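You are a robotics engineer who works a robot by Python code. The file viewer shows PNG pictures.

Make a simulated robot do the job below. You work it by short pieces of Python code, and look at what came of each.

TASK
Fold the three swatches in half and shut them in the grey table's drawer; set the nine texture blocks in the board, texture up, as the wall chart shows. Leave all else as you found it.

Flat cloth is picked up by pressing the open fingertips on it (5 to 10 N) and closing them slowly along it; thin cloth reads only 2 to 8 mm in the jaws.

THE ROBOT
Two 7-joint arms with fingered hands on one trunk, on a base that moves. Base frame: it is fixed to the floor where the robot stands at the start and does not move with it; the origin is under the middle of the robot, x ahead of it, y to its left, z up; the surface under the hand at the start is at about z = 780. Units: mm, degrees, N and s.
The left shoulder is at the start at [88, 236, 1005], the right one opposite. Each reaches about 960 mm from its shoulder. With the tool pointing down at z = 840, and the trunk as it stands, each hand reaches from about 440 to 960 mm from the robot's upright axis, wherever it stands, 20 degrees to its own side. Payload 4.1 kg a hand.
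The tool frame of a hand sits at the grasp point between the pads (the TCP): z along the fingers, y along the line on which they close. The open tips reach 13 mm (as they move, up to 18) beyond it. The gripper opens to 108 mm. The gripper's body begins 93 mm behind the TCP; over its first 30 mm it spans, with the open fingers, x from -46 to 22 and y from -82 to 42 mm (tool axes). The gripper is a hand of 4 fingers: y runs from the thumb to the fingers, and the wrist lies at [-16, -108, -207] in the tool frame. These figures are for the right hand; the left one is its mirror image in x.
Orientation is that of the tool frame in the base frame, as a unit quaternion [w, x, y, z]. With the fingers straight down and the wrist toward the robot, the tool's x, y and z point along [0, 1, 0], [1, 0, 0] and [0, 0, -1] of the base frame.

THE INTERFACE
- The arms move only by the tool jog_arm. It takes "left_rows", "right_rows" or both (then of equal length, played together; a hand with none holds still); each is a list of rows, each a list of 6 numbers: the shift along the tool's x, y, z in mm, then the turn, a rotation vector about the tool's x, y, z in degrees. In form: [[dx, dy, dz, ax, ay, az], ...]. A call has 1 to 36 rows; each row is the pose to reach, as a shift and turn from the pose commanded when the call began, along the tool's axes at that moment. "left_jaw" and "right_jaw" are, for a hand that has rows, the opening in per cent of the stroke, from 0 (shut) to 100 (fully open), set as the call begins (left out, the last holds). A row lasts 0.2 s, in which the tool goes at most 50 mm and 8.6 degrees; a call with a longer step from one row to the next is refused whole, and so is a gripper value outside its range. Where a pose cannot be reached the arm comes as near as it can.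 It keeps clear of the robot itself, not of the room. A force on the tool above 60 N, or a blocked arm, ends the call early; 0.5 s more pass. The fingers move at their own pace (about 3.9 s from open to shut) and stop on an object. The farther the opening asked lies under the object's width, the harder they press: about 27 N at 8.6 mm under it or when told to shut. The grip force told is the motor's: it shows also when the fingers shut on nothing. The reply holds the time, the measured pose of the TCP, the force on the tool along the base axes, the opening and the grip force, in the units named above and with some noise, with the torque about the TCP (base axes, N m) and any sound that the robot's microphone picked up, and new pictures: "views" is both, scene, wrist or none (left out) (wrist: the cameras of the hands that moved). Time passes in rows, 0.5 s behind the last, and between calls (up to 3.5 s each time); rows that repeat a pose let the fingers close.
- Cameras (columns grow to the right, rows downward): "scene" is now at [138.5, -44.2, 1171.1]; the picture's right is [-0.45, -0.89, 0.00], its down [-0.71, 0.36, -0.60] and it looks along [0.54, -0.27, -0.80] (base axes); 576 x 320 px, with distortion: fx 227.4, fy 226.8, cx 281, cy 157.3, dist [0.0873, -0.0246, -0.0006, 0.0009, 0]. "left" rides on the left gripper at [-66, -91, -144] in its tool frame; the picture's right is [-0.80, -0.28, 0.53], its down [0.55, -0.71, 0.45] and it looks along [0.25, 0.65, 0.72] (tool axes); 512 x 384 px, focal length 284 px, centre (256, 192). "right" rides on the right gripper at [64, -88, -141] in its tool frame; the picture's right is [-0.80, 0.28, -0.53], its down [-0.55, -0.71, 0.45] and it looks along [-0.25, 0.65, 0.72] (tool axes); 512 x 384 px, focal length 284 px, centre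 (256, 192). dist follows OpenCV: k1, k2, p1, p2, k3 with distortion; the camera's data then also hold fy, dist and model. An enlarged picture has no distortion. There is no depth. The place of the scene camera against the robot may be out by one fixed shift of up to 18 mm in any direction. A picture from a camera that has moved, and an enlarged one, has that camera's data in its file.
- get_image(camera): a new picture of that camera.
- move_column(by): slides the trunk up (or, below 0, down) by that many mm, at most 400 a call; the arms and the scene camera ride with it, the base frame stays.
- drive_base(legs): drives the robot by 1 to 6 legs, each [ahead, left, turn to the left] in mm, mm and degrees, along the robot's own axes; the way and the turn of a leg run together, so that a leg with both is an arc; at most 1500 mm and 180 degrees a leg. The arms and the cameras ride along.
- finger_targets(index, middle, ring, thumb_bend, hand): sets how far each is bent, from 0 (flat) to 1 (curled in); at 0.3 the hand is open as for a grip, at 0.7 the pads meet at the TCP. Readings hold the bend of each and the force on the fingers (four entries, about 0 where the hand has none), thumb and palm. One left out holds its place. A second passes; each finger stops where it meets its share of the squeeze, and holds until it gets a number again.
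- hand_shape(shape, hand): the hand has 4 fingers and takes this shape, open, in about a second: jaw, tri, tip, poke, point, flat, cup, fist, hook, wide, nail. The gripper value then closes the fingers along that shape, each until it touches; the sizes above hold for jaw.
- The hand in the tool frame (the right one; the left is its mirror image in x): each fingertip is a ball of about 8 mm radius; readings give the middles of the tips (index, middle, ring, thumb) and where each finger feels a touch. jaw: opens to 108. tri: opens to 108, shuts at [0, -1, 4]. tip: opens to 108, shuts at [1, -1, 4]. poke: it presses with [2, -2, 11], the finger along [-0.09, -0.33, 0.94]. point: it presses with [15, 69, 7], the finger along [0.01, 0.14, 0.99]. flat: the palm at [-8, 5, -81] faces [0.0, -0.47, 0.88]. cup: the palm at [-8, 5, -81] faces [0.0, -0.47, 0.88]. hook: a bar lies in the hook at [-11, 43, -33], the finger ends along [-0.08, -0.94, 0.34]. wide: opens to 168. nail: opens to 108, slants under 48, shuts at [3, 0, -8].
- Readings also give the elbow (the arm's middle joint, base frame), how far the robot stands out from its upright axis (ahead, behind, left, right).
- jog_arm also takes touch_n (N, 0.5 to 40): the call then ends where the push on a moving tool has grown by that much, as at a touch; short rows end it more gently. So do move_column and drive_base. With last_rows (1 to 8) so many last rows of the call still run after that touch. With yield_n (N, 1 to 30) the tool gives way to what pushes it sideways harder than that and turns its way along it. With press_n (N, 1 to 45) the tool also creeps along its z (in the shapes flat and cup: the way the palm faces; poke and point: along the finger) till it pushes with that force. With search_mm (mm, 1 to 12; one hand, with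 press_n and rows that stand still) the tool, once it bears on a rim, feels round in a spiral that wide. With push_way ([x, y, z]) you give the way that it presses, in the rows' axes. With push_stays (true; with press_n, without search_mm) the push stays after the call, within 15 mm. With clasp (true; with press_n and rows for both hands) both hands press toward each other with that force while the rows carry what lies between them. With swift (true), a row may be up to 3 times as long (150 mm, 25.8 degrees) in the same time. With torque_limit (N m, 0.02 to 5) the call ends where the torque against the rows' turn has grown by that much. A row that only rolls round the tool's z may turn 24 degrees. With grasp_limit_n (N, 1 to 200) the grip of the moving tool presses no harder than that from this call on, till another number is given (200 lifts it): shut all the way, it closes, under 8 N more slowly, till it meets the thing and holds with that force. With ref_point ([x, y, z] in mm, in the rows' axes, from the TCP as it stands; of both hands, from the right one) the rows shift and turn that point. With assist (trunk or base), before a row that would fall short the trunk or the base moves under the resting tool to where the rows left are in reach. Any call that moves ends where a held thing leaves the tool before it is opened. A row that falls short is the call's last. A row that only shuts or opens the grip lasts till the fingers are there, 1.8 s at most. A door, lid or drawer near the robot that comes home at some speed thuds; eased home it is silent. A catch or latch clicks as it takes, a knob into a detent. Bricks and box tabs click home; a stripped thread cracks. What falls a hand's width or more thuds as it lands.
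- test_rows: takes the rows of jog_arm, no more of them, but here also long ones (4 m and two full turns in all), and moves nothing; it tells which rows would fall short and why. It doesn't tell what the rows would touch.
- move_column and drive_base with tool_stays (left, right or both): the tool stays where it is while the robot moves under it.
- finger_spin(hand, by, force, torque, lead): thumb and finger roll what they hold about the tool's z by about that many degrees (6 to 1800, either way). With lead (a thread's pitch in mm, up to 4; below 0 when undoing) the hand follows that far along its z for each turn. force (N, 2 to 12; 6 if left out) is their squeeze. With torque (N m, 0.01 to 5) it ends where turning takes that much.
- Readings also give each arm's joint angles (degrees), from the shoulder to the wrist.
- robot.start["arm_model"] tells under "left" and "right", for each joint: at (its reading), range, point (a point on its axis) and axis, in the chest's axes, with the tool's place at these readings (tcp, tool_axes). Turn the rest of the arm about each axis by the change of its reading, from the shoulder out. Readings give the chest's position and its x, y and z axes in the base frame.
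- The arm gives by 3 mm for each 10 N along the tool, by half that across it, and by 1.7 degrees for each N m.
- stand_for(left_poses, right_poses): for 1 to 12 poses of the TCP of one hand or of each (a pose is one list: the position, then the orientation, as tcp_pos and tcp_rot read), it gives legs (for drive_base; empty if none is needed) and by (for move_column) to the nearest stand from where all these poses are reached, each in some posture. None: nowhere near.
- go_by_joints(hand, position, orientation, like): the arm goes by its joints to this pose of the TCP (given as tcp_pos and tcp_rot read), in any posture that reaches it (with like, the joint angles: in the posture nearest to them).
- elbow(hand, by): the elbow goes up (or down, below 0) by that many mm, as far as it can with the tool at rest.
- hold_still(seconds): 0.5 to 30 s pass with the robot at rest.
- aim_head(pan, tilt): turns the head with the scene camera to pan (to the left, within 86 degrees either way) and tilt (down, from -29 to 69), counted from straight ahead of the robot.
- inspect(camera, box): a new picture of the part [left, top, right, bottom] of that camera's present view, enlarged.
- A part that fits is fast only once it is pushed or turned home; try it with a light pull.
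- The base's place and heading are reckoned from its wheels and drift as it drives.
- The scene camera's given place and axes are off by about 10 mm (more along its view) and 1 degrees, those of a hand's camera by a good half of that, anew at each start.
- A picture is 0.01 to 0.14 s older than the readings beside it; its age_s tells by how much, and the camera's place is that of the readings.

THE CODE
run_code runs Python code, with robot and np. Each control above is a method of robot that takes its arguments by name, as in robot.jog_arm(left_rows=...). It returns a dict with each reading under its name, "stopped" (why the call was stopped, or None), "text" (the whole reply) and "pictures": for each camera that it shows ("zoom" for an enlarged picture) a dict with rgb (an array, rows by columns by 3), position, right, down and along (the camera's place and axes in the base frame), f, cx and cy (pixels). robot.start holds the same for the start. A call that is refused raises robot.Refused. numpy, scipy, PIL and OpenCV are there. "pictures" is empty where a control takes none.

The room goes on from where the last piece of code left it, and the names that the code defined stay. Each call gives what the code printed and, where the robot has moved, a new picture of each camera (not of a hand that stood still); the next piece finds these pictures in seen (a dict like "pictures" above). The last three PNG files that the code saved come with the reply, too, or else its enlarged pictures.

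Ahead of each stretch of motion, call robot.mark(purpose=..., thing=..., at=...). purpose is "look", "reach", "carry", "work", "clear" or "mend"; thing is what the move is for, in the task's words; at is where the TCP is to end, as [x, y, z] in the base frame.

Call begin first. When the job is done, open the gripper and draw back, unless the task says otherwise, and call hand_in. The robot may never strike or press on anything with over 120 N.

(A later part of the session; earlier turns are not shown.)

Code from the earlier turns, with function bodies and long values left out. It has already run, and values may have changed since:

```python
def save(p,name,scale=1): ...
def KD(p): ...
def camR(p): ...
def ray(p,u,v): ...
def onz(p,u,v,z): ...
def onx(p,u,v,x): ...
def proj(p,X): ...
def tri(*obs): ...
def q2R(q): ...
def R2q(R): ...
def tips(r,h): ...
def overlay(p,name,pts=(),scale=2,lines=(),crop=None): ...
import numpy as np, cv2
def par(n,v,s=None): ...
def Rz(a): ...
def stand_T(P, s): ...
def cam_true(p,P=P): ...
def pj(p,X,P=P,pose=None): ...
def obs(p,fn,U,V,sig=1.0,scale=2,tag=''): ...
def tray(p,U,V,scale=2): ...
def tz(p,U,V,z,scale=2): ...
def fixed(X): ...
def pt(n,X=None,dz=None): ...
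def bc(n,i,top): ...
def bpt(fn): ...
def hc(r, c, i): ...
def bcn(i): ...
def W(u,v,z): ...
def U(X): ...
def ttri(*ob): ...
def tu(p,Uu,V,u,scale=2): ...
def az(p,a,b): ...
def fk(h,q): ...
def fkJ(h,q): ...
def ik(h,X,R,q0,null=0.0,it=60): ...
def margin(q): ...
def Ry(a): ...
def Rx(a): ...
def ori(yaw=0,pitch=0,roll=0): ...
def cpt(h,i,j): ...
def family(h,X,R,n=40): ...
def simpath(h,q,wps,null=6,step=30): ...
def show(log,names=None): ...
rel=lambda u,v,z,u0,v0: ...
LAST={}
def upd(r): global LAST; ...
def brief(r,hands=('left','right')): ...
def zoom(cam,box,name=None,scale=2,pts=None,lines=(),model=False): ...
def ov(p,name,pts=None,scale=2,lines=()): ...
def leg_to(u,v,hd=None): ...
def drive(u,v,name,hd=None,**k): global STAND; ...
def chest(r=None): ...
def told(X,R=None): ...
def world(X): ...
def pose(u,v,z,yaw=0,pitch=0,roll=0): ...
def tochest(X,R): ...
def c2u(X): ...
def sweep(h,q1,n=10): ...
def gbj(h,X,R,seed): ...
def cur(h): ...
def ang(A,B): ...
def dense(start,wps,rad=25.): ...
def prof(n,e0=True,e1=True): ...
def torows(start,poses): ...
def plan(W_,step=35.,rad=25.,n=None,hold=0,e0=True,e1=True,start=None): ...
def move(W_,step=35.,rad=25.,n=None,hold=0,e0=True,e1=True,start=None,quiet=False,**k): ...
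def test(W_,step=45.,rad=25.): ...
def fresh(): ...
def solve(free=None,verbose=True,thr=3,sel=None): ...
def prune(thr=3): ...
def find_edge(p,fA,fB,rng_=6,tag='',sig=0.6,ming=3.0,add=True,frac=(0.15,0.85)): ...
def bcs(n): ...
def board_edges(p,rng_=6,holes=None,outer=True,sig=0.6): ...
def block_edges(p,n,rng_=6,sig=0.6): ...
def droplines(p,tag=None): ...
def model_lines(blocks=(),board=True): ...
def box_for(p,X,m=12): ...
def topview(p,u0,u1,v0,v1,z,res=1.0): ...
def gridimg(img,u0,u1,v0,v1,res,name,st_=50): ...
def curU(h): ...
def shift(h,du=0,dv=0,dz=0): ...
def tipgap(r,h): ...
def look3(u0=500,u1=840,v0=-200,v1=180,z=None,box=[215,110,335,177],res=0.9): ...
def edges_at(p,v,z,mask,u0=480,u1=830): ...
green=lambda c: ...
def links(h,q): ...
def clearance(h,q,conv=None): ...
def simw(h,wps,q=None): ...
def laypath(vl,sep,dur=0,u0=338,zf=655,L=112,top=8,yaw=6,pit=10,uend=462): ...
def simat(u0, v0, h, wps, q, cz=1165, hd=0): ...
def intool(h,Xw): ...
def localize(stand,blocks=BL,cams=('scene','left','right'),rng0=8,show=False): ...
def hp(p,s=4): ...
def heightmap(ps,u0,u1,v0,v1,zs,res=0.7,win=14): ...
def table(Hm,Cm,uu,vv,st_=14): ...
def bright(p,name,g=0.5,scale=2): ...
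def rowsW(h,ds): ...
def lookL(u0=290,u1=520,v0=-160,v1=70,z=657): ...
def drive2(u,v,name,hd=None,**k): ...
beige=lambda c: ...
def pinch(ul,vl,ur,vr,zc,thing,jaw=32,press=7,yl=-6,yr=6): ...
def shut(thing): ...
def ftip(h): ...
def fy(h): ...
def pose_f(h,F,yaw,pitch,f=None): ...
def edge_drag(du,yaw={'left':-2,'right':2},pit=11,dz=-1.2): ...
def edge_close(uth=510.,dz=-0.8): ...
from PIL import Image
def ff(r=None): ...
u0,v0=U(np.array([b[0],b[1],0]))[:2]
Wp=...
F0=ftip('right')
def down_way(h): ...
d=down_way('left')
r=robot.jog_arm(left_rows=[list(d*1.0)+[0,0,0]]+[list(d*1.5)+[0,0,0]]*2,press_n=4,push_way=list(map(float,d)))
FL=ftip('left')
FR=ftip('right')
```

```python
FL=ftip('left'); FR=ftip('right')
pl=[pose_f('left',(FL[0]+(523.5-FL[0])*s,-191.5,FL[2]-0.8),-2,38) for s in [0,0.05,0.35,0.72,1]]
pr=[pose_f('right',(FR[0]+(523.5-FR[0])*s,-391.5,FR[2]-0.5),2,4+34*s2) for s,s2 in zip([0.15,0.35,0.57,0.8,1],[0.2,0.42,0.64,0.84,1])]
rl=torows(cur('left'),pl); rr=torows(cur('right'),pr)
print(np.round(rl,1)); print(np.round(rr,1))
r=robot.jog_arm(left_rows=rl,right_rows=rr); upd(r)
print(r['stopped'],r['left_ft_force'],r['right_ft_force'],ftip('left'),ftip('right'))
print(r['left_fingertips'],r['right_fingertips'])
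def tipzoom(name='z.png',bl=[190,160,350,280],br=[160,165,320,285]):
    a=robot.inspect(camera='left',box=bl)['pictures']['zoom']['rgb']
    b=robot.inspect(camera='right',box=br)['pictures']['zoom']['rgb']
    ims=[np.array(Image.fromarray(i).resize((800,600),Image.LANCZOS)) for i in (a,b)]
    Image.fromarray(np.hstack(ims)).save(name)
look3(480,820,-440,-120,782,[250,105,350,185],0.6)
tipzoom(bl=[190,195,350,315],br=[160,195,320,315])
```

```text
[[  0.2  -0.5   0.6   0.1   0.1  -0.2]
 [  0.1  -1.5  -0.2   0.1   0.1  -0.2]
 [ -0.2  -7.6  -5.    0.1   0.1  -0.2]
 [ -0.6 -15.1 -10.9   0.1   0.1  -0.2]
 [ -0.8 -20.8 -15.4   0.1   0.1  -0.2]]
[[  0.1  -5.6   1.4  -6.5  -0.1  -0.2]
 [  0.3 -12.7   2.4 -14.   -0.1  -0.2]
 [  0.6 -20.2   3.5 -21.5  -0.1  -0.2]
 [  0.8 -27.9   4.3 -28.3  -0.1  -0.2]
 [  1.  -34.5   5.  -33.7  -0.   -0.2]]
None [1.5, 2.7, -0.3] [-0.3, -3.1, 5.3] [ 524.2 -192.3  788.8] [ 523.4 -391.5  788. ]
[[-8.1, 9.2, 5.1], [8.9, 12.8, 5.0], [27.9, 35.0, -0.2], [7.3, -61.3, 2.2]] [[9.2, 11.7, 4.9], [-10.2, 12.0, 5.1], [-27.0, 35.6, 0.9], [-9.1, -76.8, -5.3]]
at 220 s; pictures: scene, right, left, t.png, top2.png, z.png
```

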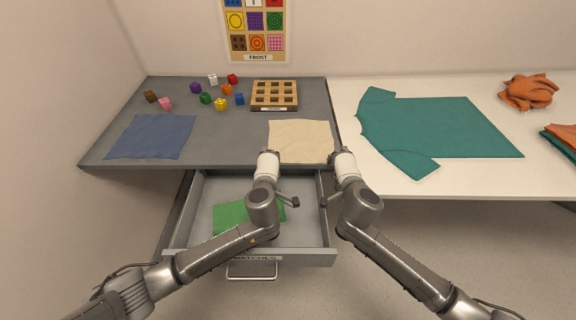

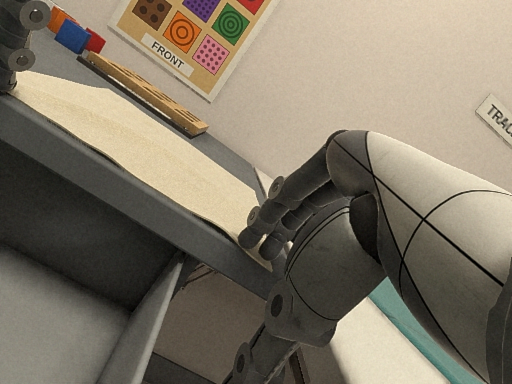

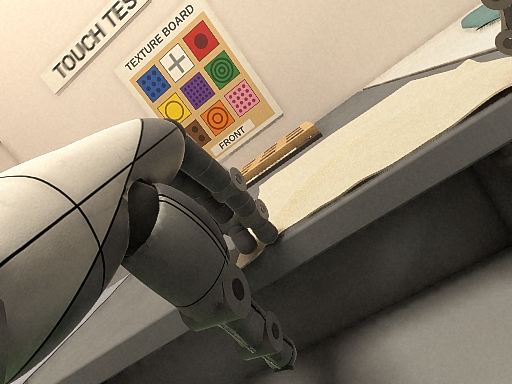

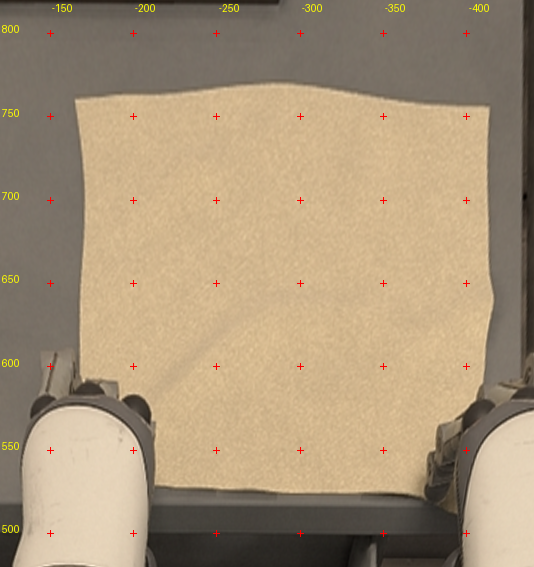

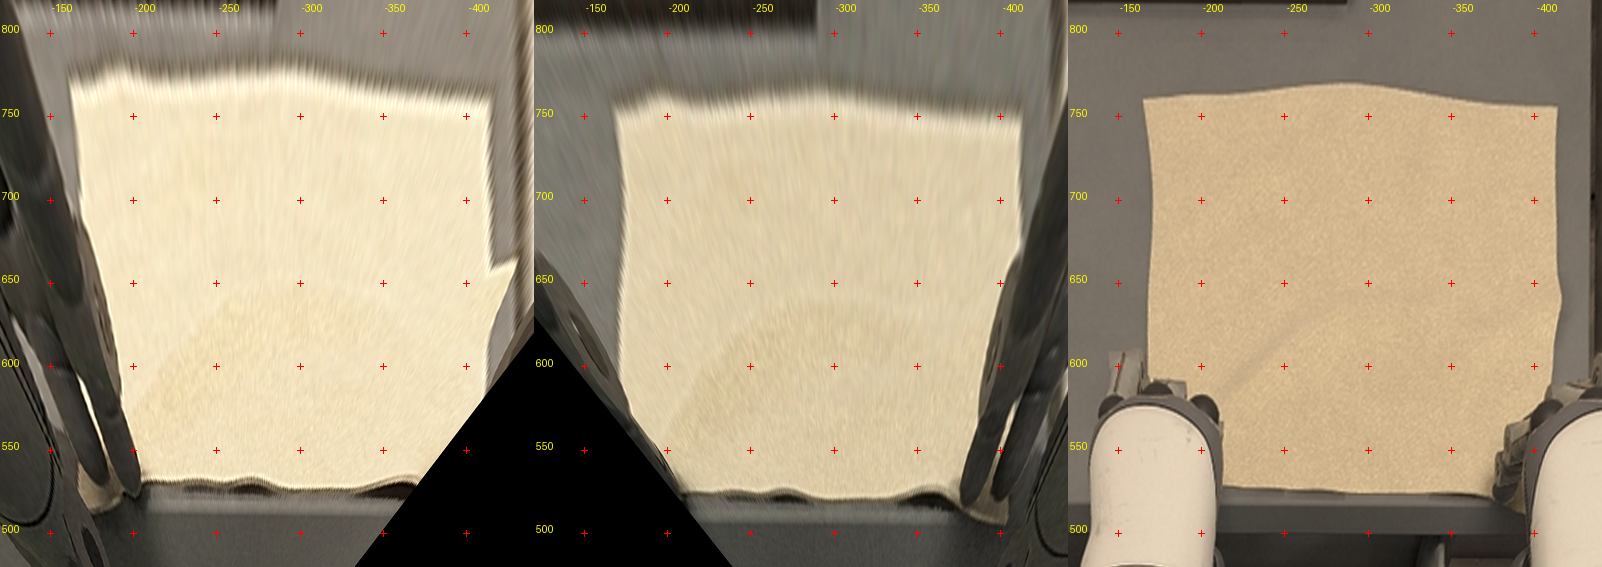

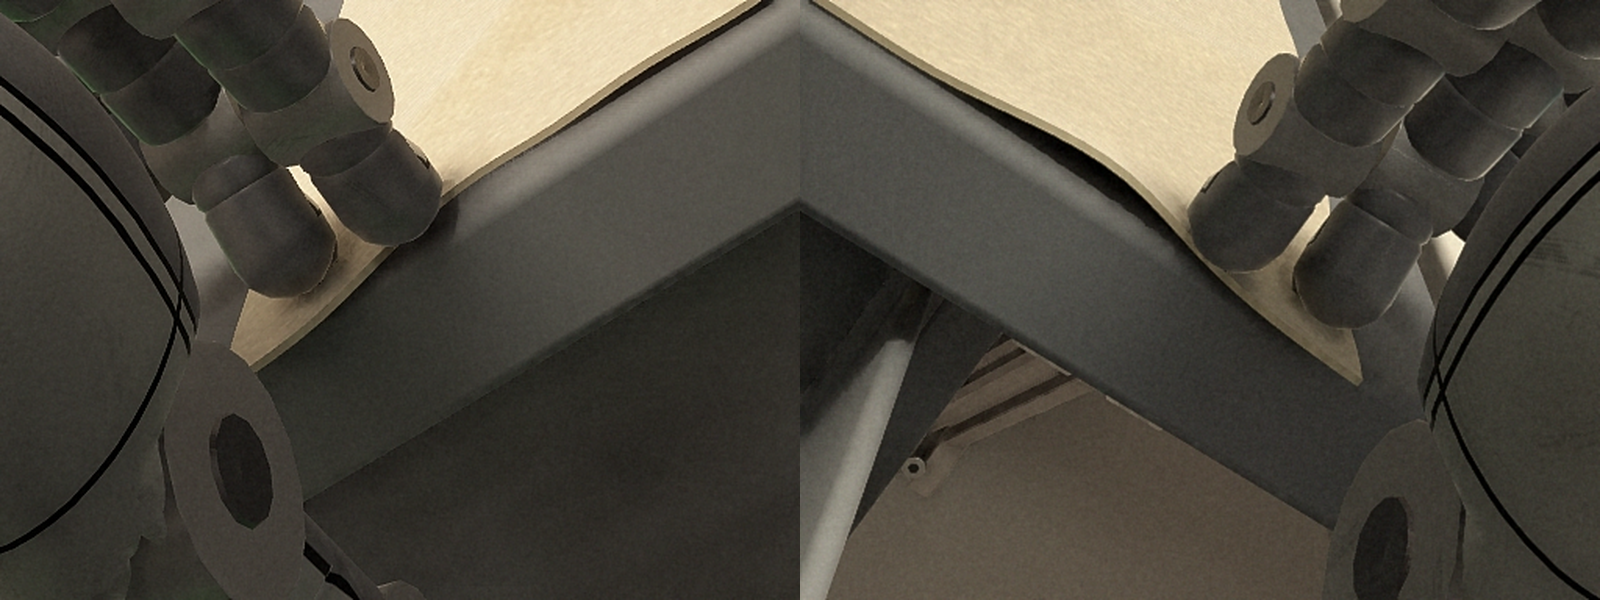

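```python
def Fpose(h,F,yaw,pit,f):  # pose from fingertip place with a given tool-frame tip
    p0=pose(0,0,0,yaw,pit); R=p0[1]
    X=W(*F)-R@np.array(f)
    return pose(*U(X),yaw,pit)
fL=[0.7,9.6,4.3]; fR=[-0.7,9.2,4.3]
print(Fpose('left',(524,-191,789),-2,38,fL)[0], pose_f('left',(524,-191,789),-2,38)[0], cur('left')[0])
print(Fpose('right',(524,-391.5,789),2,38,fR)[0], pose_f('right',(524,-391.5,789),2,38)[0], cur('right')[0])
```

```text
[ 485.9 -256.3  786.5] [ 484.4 -255.7  786.2] [ 484.5 -257.   786. ]
[ 462.3 -454.7  786.7] [ 459.8 -454.6  785.6] [ 459.2 -454.5  784.6]
at 220 s; pictures: none, as the robot has not moved
```

```python
robot.mark(purpose='work',thing='beige swatch',at=list(map(float,W(513,-191,786))))
rl=rowsW('left',[(1,0,6),(14,0,8),(25,0,5),(25,0,-0.3),(25,0,-0.5),(15,0,-0.5),(-0.5,0,-0.5)])
rr=rowsW('right',[(1,0,6),(11,0,9),(21,0,6),(21,0,0.7),(21,0,0.5),(13,0,0.5),(0,0,0.5)])
r=robot.jog_arm(left_rows=rl,right_rows=rr); upd(r)
print(r['stopped'],r['left_ft_force'],r['right_ft_force'],ftip('left'),ftip('right'))
print(r['left_fingertips'],r['right_fingertips'])
look3(480,820,-440,-120,782,[250,105,350,185],0.6)
tipzoom(bl=[190,195,350,315],br=[160,195,320,315])
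```

```text
None [2.3, 3.4, 3.7] [0.7, -1.4, 5.4] [ 524.4 -192.7  788.8] [ 522.2 -391.2  787.4]
[[-9.1, 9.6, 5.0], [8.9, 12.8, 5.0], [27.9, 35.0, -0.2], [7.3, -61.3, 2.2]] [[9.2, 10.1, 5.2], [-10.3, 10.5, 4.8], [-26.9, 34.8, -0.4], [-9.1, -76.8, -5.3]]
at 222 s; pictures: scene, t.png, top2.png, z.png
```

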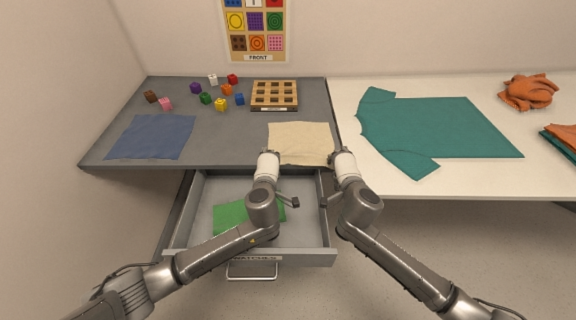

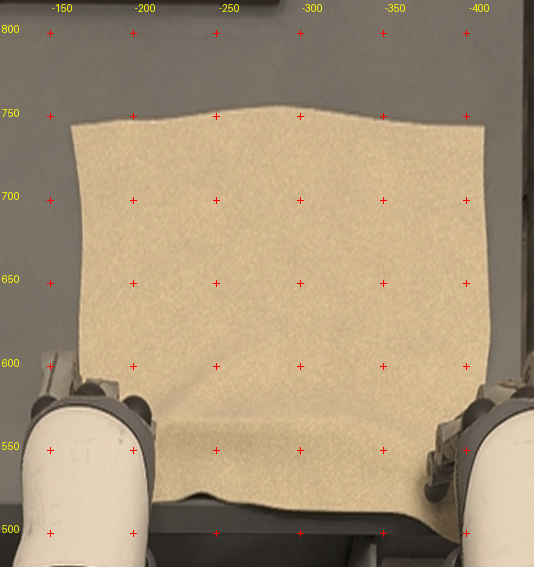

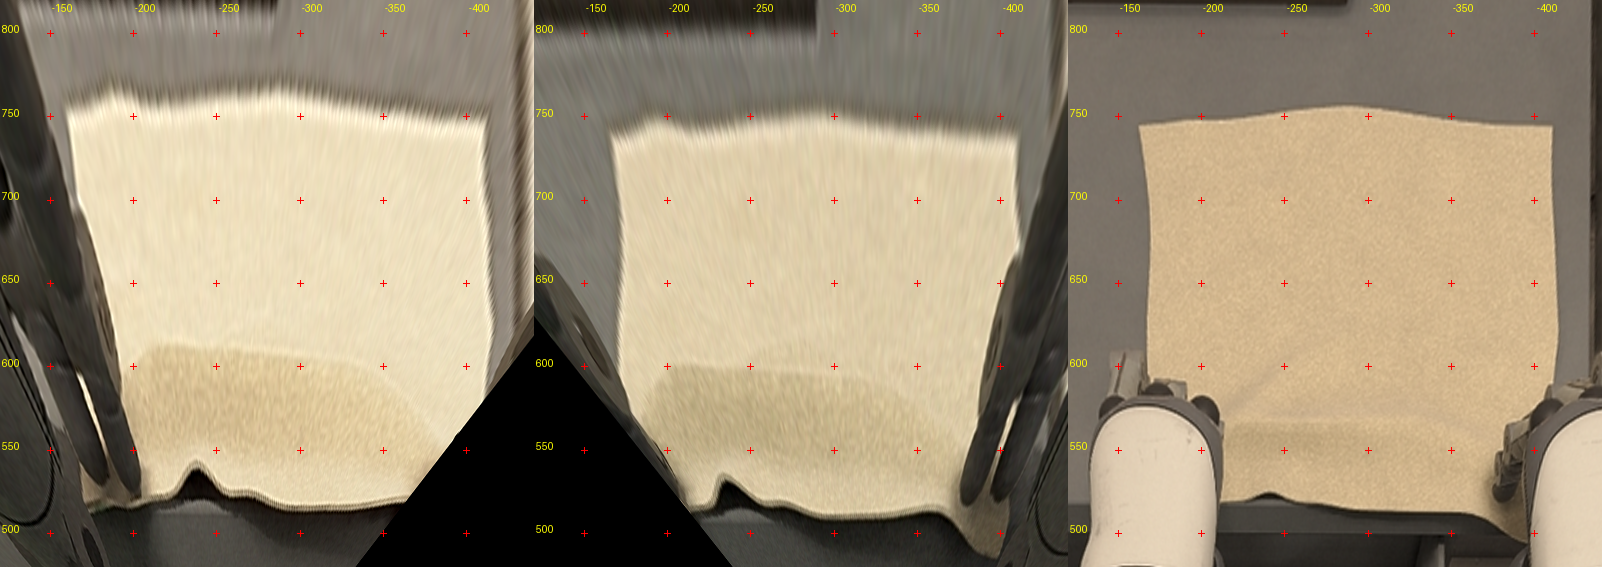

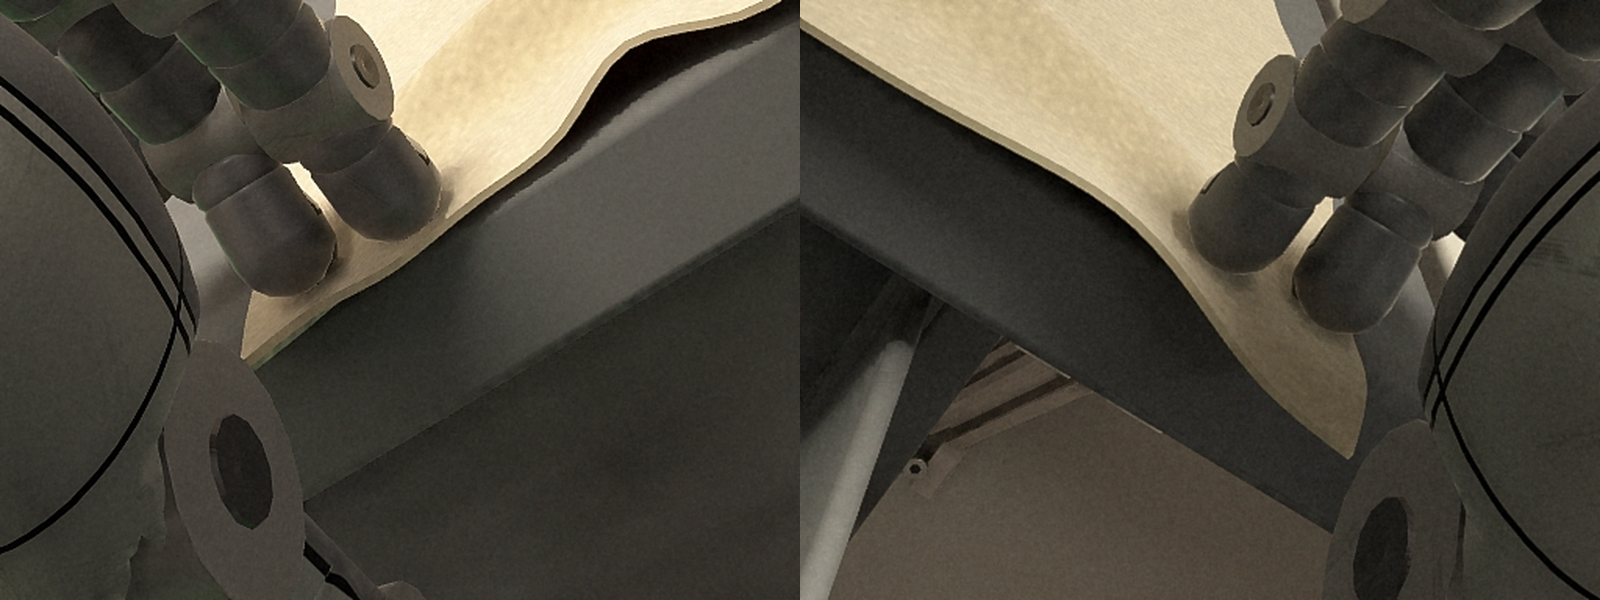

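```python
a=robot.inspect(camera='right',box=[0,50,96,122])['pictures']['zoom']['rgb']
b=robot.inspect(camera='left',box=[216,220,300,283])['pictures']['zoom']['rgb']
ims=[np.array(Image.fromarray(i).resize((800,600),Image.LANCZOS)) for i in (a,b)]
Image.fromarray(np.hstack(ims)).save('z.png')
```

```text
at 222 s; pictures: z.png
```

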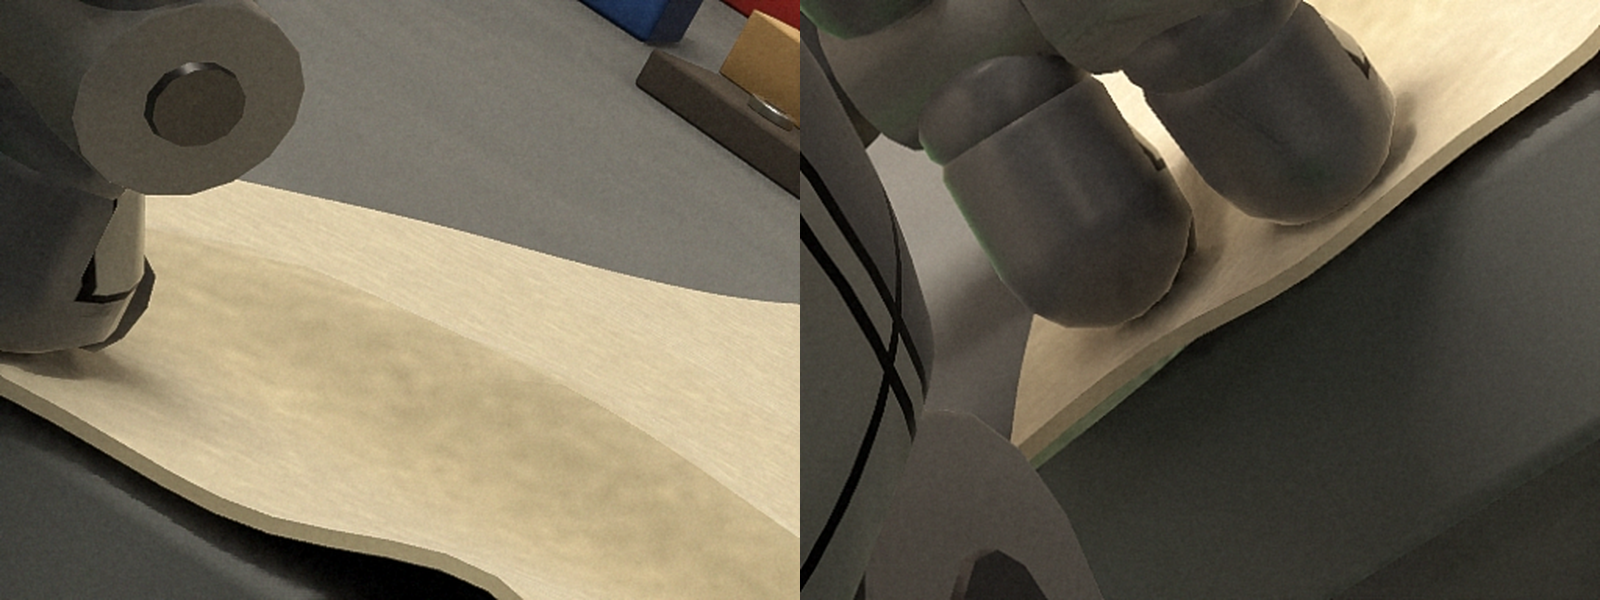

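```python
robot.mark(purpose='work',thing='beige swatch',at=list(map(float,W(513,-191,786))))
r=robot.finger_targets(hand='left',thumb_bend=0.75); upd(r); print(r['stopped'],r['t'])
r=robot.finger_targets(hand='right',thumb_bend=0.75); upd(r); print(r['stopped'],r['t'])
ff(r); print(r['left_bend'],r['right_bend'],tipgap(r,'left'),tipgap(r,'right'),r.get('left_touch'),r.get('right_touch'))
tipzoom(bl=[190,195,350,315],br=[160,195,320,315])
```

```text
None 223.1
None 224.3
left ff [0.0, 0.0, 0.0, 0.0, 0.0, 0.1] open 3.1 grip 0.1 F [1.54, 2.33, 3.31] tcp [ 511.8 -192.3  786.1]
   tips [[-8.7, 12.0, 4.6], [8.9, 12.8, 5.0], [27.9, 35.0, -0.2], [-2.0, -4.2, 2.0]]
right ff [0.0, 0.0, 0.1, 0.1, 0.0, 0.0] open 2.9 grip 0.1 F [2.15, -0.73, 4.57] tcp [ 510.4 -391.1  785.3]
   tips [[8.6, 10.3, 4.5], [-10.0, 13.2, 5.0], [-27.3, 34.3, 0.3], [1.7, -4.2, 0.6]]
[0.65, 0.66, 0.5, 0.72] [0.66, 0.66, 0.5, 0.72] [17.7 20.4] [16.5 21.4] None None
at 224 s; pictures: scene, right, left, z.png
```

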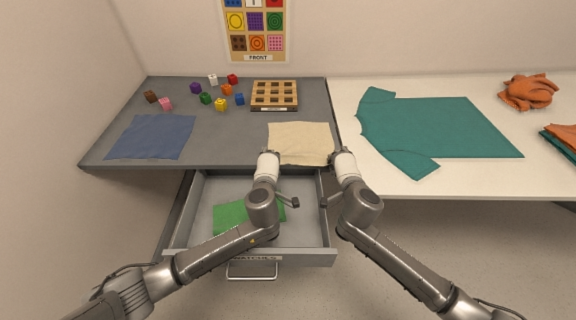

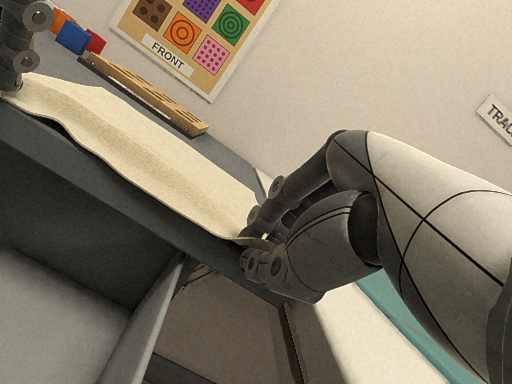

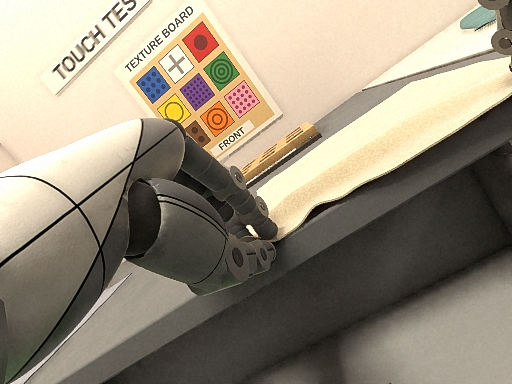

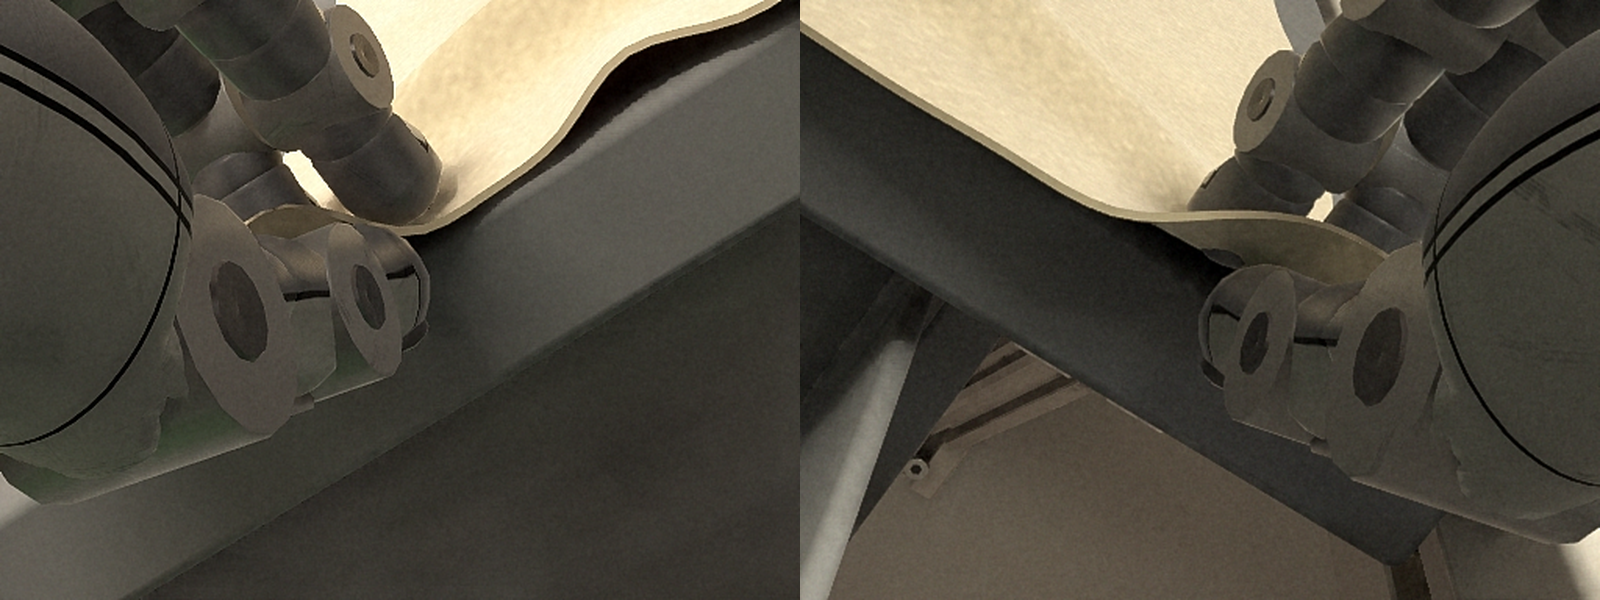

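```python
robot.mark(purpose='carry',thing='beige swatch',at=list(map(float,W(512,-192,815))))
ds=[(0,0,0.5),(-0.5,0,1.2),(-1,0,2),(-1,0,3),(-1,0,5),(0,0,10),(1,0,17),(2,0,23)]
r=robot.jog_arm(left_rows=rowsW('left',ds),right_rows=rowsW('right',ds),left_jaw=0,right_jaw=0,grasp_limit_n=12); upd(r)
print(r['stopped']); ff(r); print(r['left_bend'],r['right_bend'],tipgap(r,'left'),tipgap(r,'right'),r.get('left_touch'),r.get('right_touch'))
tipzoom(bl=[190,195,350,315],br=[160,195,320,315])
```

```text
None
left ff [0.1, 0.1, 0.0, 0.0, 0.1, 0.0] open 0.2 grip 12.0 F [0.6, 2.9, -0.9] tcp [ 514.6 -192.1  808.1]
   tips [[-9.2, 7.5, 5.4], [9.6, 7.1, 3.7], [27.6, 3.1, -0.4], [-2.0, -4.2, 2.0]]
right ff [0.0, 0.0, 0.0, 0.0, 0.1, 0.1] open 2.4 grip 12.1 F [-0.7, 1.4, 0.3] tcp [ 512.5 -391.3  806.6]
   tips [[8.8, 8.4, 4.1], [-9.6, 6.7, 3.4], [-27.7, 4.0, -0.1], [1.7, -4.2, 0.6]]
[0.68, 0.7, 0.71, 0.72] [0.7, 0.7, 0.71, 0.69] [14.2 16.3] [14.9 15.9] None None
at 227 s; pictures: scene, right, left, z.png
```

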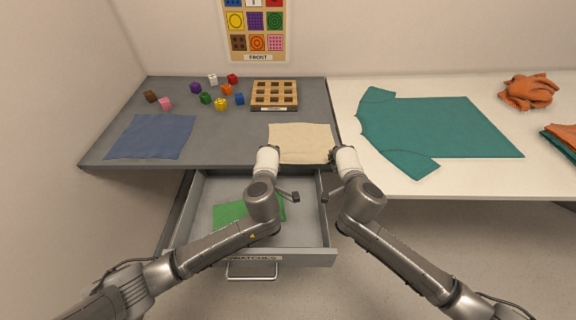

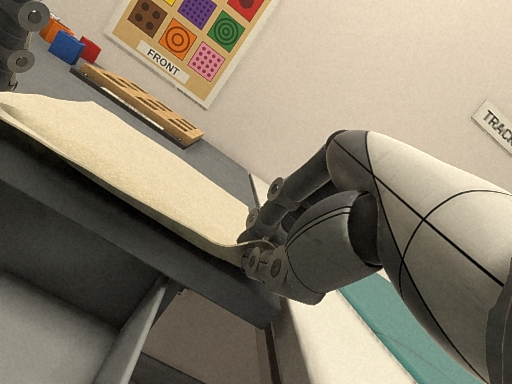

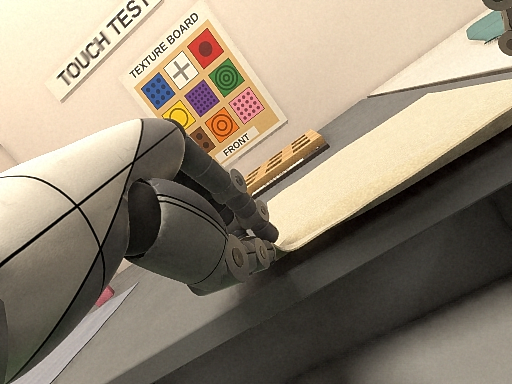

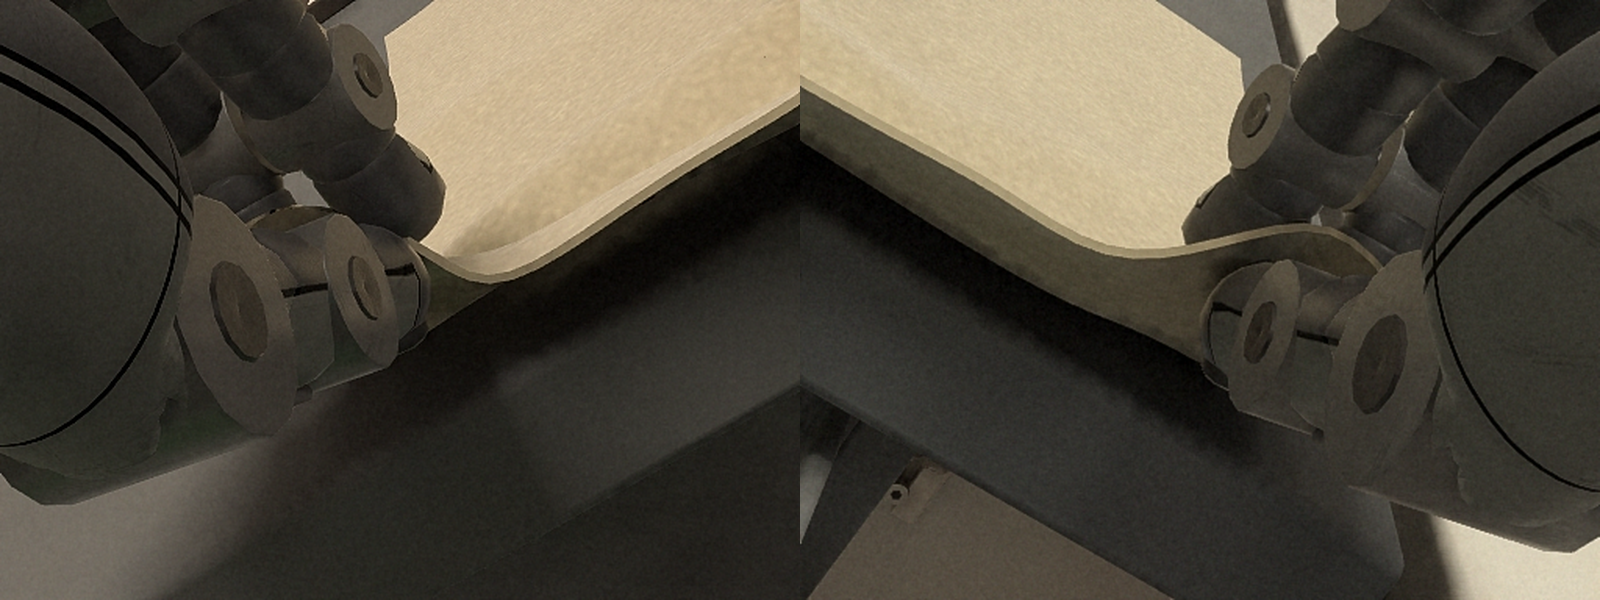

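```python
def beigepath(h):
    v0_,v1_,yw={'left':(-192,-100,-2),'right':(-391,-293,2)}[h]
    f=lambda s:v0_+(v1_-v0_)*s
    return [pose(520,f(0.05),1030,yw,22),pose(430,f(0.6),1000,yw,10),pose(325,f(1),925,yw,3),pose(345,f(1),890,yw,3),pose(468,f(1),785,yw,3),pose(350,f(1),678,yw,0)]
for h in ['left','right']:
    simat(u0,v0,h,[pose(513,curU(h)[1],928,0,38)]+beigepath(h),np.array(LAST[h+'_joint angles']),cz=1285)
```

```text
left [ 25  17 -56  98 -40 -67  77] m40 e0 elb [123.  95. 956.] [(158, 'fore', 'dfront'), (163, 'wrist', 'dfront'), (164, 'elbow', 'dfront')]
   left [ 37  15 -46 111 -10 -88  55] m27 e0 elb [ 194.   73. 1000.] [(183, 'elbow', 'dfront'), (193, 'upper', 'dfront'), (198, 'elbow', 'dL')]
   left [  28   19  -43  126   -3 -102   52] m13 e0 elb [149. 104. 973.] [(169, 'elbow', 'dfront'), (179, 'upper', 'dfront'), (186, 'fore', 'dfront')]
   left [  13   23  -48  136   -7 -102   52] m8 e0 elb [ 45. 145. 938.] [(202, 'elbow', 'dfront'), (212, 'upper', 'dfront'), (219, 'fore', 'dfront')]
   left [ 12  24 -48 129  -7 -94  53] m11 e0 elb [ 38. 150. 938.] [(208, 'elbow', 'dfront'), (218, 'fore', 'dfront'), (218, 'upper', 'dfront')]
   left [ 19  21 -46  98  -3 -70  54] m19 e0 elb [ 90. 130. 949.] [(148, 'fore', 'dfront'), (158, 'wrist', 'dfront'), (170, 'flange', 'table')]
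   left [  5  21 -51  96 -15 -61  60] m44 e0 elb [-11. 134. 922.] [(45, 'cam', 'dfront'), (48, 'flange', 'dfront'), (55, 'fore', 'dfront')]
   right [ 13  29 -40 107 -34 -51  69] m37 e0 elb [  49. -621.  956.] [(167, 'fore', 'dfront'), (167, 'wrist', 'dfront'), (178, 'fore', 'dR')]
   right [ 30  34 -38 121   1 -80  54] m23 e0 elb [ 152. -639. 1021.] [(284, 'elbow', 'white'), (294, 'fore', 'white'), (294, 'upper', 'white')]
   right [ 29  28 -44 130   4 -99  57] m14 e0 elb [ 150. -603.  998.] [(270, 'elbow', 'white'), (280, 'upper', 'white'), (281, 'fore', 'dfront')]
   right [  19   24  -56  134   -6 -104   61] m10 e0 elb [  86. -581.  953.] [(247, 'fore', 'dfront'), (262, 'elbow', 'dfront'), (266, 'fore', 'dR')]
   right [ 18  25 -56 127  -7 -96  62] m13 e0 elb [  79. -587.  952.] [(229, 'fore', 'dfront'), (248, 'fore', 'dR'), (251, 'cam', 'dfront')]
   right [ 25  22 -54  97  -2 -71  63] m21 e0 elb [ 122. -565.  965.] [(150, 'fore', 'dfront'), (154, 'wrist', 'dfront'), (162, 'fore', 'dR')]
   right [ 11  22 -60  94 -15 -64  70] m45 e0 elb [  27. -571.  930.] [(45, 'cam', 'dfront'), (48, 'flange', 'dfront'), (54, 'fore', 'dfront')]
at 227 s; pictures: none, as the robot has not moved
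```

```python
robot.mark(purpose='carry',thing='beige swatch',at=list(map(float,W(468,-100,785))))
r=robot.move_column(by=160); upd(r); print(r['stopped'],r['t'],curU('left'),curU('right'),r['left_opening'],r['right_opening'],r['left_finger_force'],r['right_finger_force'])
if r['stopped'] is None:
    Wp={h:beigepath(h)[:5] for h in ['left','right']}
    t=test(Wp); print(t['text'][:200])
    if 'every row is in reach' in t['text']:
        r=move(Wp,step=24,rad=25,quiet=True)
        print(r['stopped'],r['t']); ff(r)
        tipzoom(bl=[190,195,350,315],br=[160,195,320,315])
```

```text
None 229.2 [ 514.8 -192.4  967.6] [ 512.7 -392.   965.9] 0.2 1.0 12.3 11.7
every row is in reach
left fingertips at the last pose, as now bent (base frame): [[458.0, -170.0, 780.0], [460.0, -151.0, 781.0], [459.0, -133.0, 785.0], [447.0, -161.0, 783.0]]
right fingertips at the last pose, as now bent (base frame): [[436.0, -342.0, 782.0], [434.0, -362.0, 783.0], [428.0, -378.0, 786.0], [424.0, -349.0, 783.0]]
every row is in reach
left fingertips at the last pose, as now bent (base frame): [[458.0, -170.0, 780.0], [460.0, -151.0, 781.0], [459.0, -133.0, 785.0], [447.0, -161.0, 783.0]]
right fingertips at t
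None 235.6
left ff [0.1, 0.1, 0.0, 0.1, 0.0, 0.0] open 0.2 grip 11.3 F [-1.2, 2.9, 0.3] tcp [ 468.7 -100.3  785.1]
   tips [[-9.2, 7.5, 5.4], [9.6, 7.1, 3.7], [27.6, 3.1, -0.4], [-2.0, -4.2, 2.0]]
right ff [0.0, 0.0, 0.1, 0.0, 0.0, 0.1] open 0.7 grip 11.9 F [-0.4, -1.0, 1.2] tcp [ 467.  -291.8  786.1]
   tips [[10.1, 7.3, 3.8], [-9.6, 6.7, 3.4], [-26.8, 2.1, 0.2], [1.3, -3.8, 1.1]]
at 236 s; pictures: scene, right, left, z.png
```

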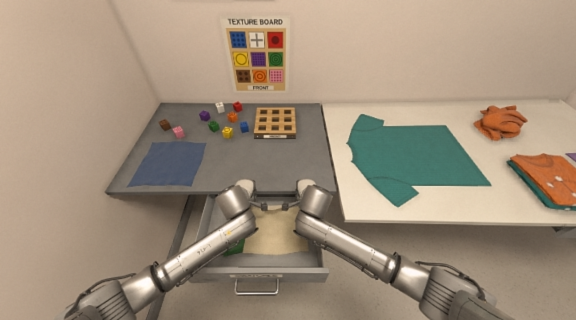

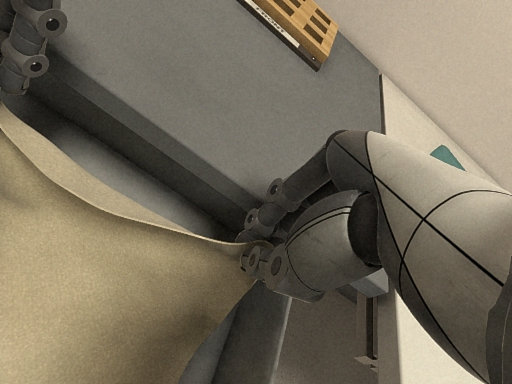

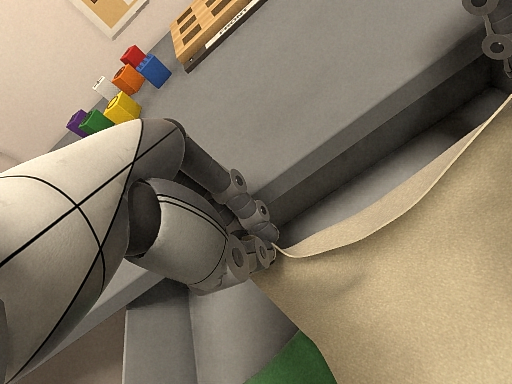

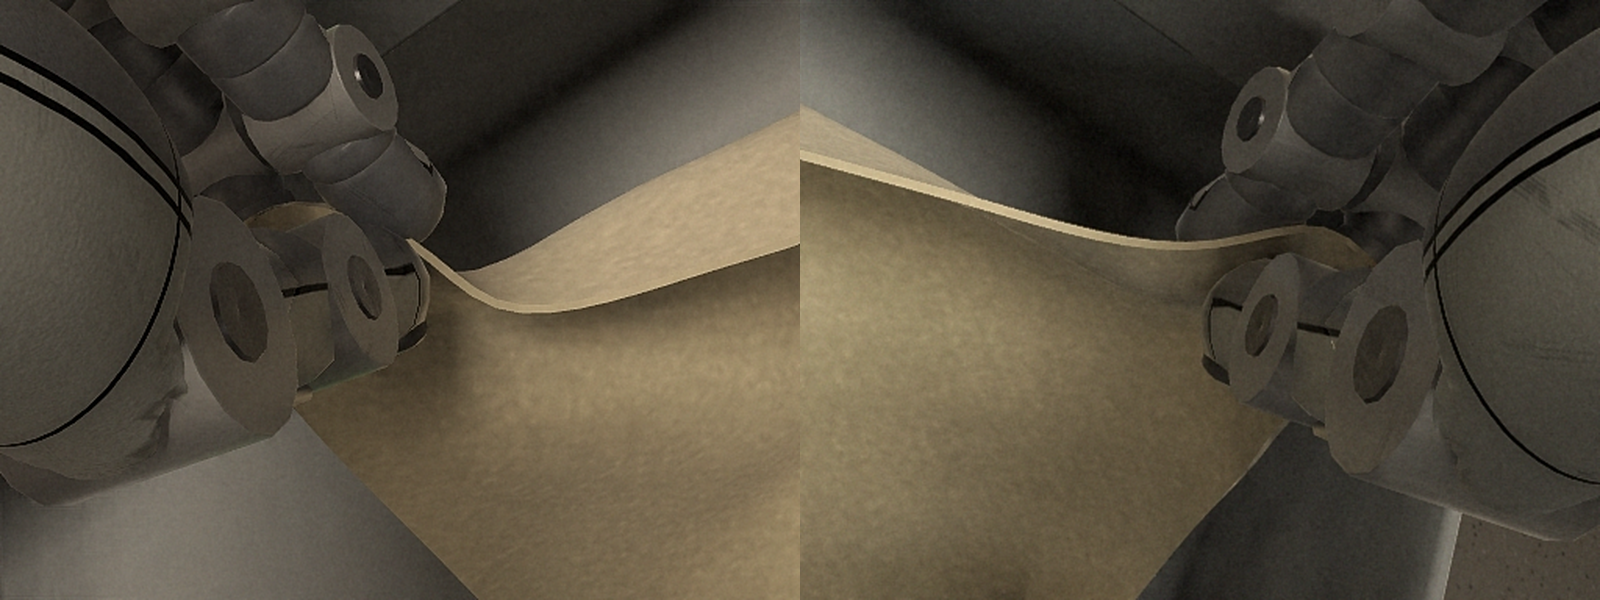

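```python
p=zoom('scene',[205,190,335,288],'z.png',scale=2)
gridimg(topview(p,240,540,-370,40,660,0.5),240,540,-370,40,0.5,'top2.png')
```

```text
at 236 s; pictures: z.png.png, top2.png
```

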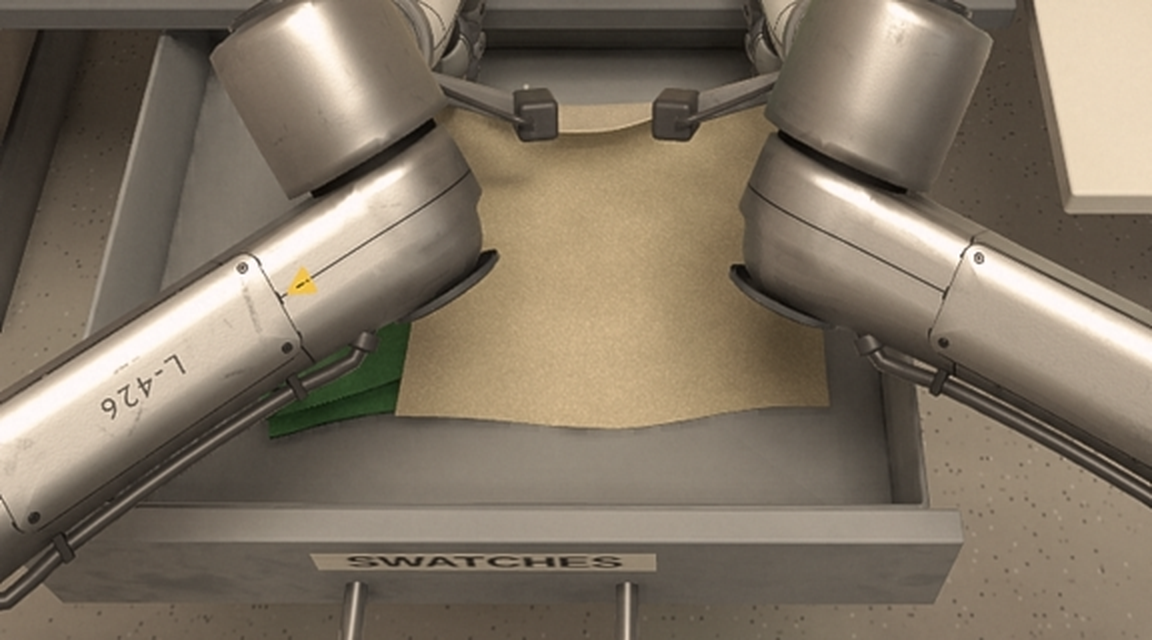

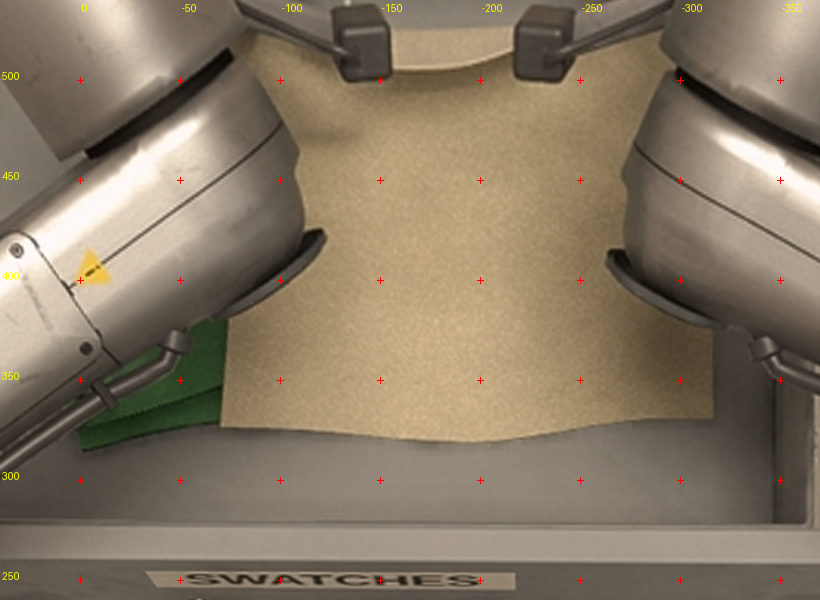

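```python
robot.mark(purpose='work',thing='beige swatch',at=list(map(float,W(343,-96,686))))
Wp={'left':[pose(402,-98,742,-2,3),pose(342,-96,702,-2,3),pose(342,-96,686,-2,3)],
    'right':[pose(404,-293,738,2,3),pose(348,-294,696,2,3),pose(348,-294,679,2,3)]}
r=move(Wp,step=17,rad=14,quiet=True)
print(r['stopped'],r['t']); ff(r)
tipzoom(bl=[170,130,450,340],br=[62,130,342,340])
p=zoom('scene',[205,190,335,288],'zs',scale=2)
gridimg(topview(p,240,540,-370,40,660,0.5),240,540,-370,40,0.5,'top2.png')
```

```text
None 239.0
left ff [0.0, 0.0, 0.1, 0.0, 0.2, 0.0] open 0.2 grip 11.7 F [0.9, 2.3, -1.4] tcp [341.1 -95.9 686.2]
   tips [[-9.2, 7.5, 5.4], [9.6, 7.1, 3.7], [27.6, 3.1, -0.4], [-2.0, -4.2, 2.0]]
right ff [0.0, 0.0, 0.1, 0.0, 0.1, 0.0] open 0.7 grip 12.3 F [-0.2, -2.0, 0.3] tcp [ 347.9 -293.9  678.8]
   tips [[10.1, 7.3, 3.8], [-9.6, 6.7, 3.4], [-26.8, 2.1, 0.2], [1.3, -3.8, 1.1]]
at 239 s; pictures: scene, right, left, z.png, zs.png, top2.png
```

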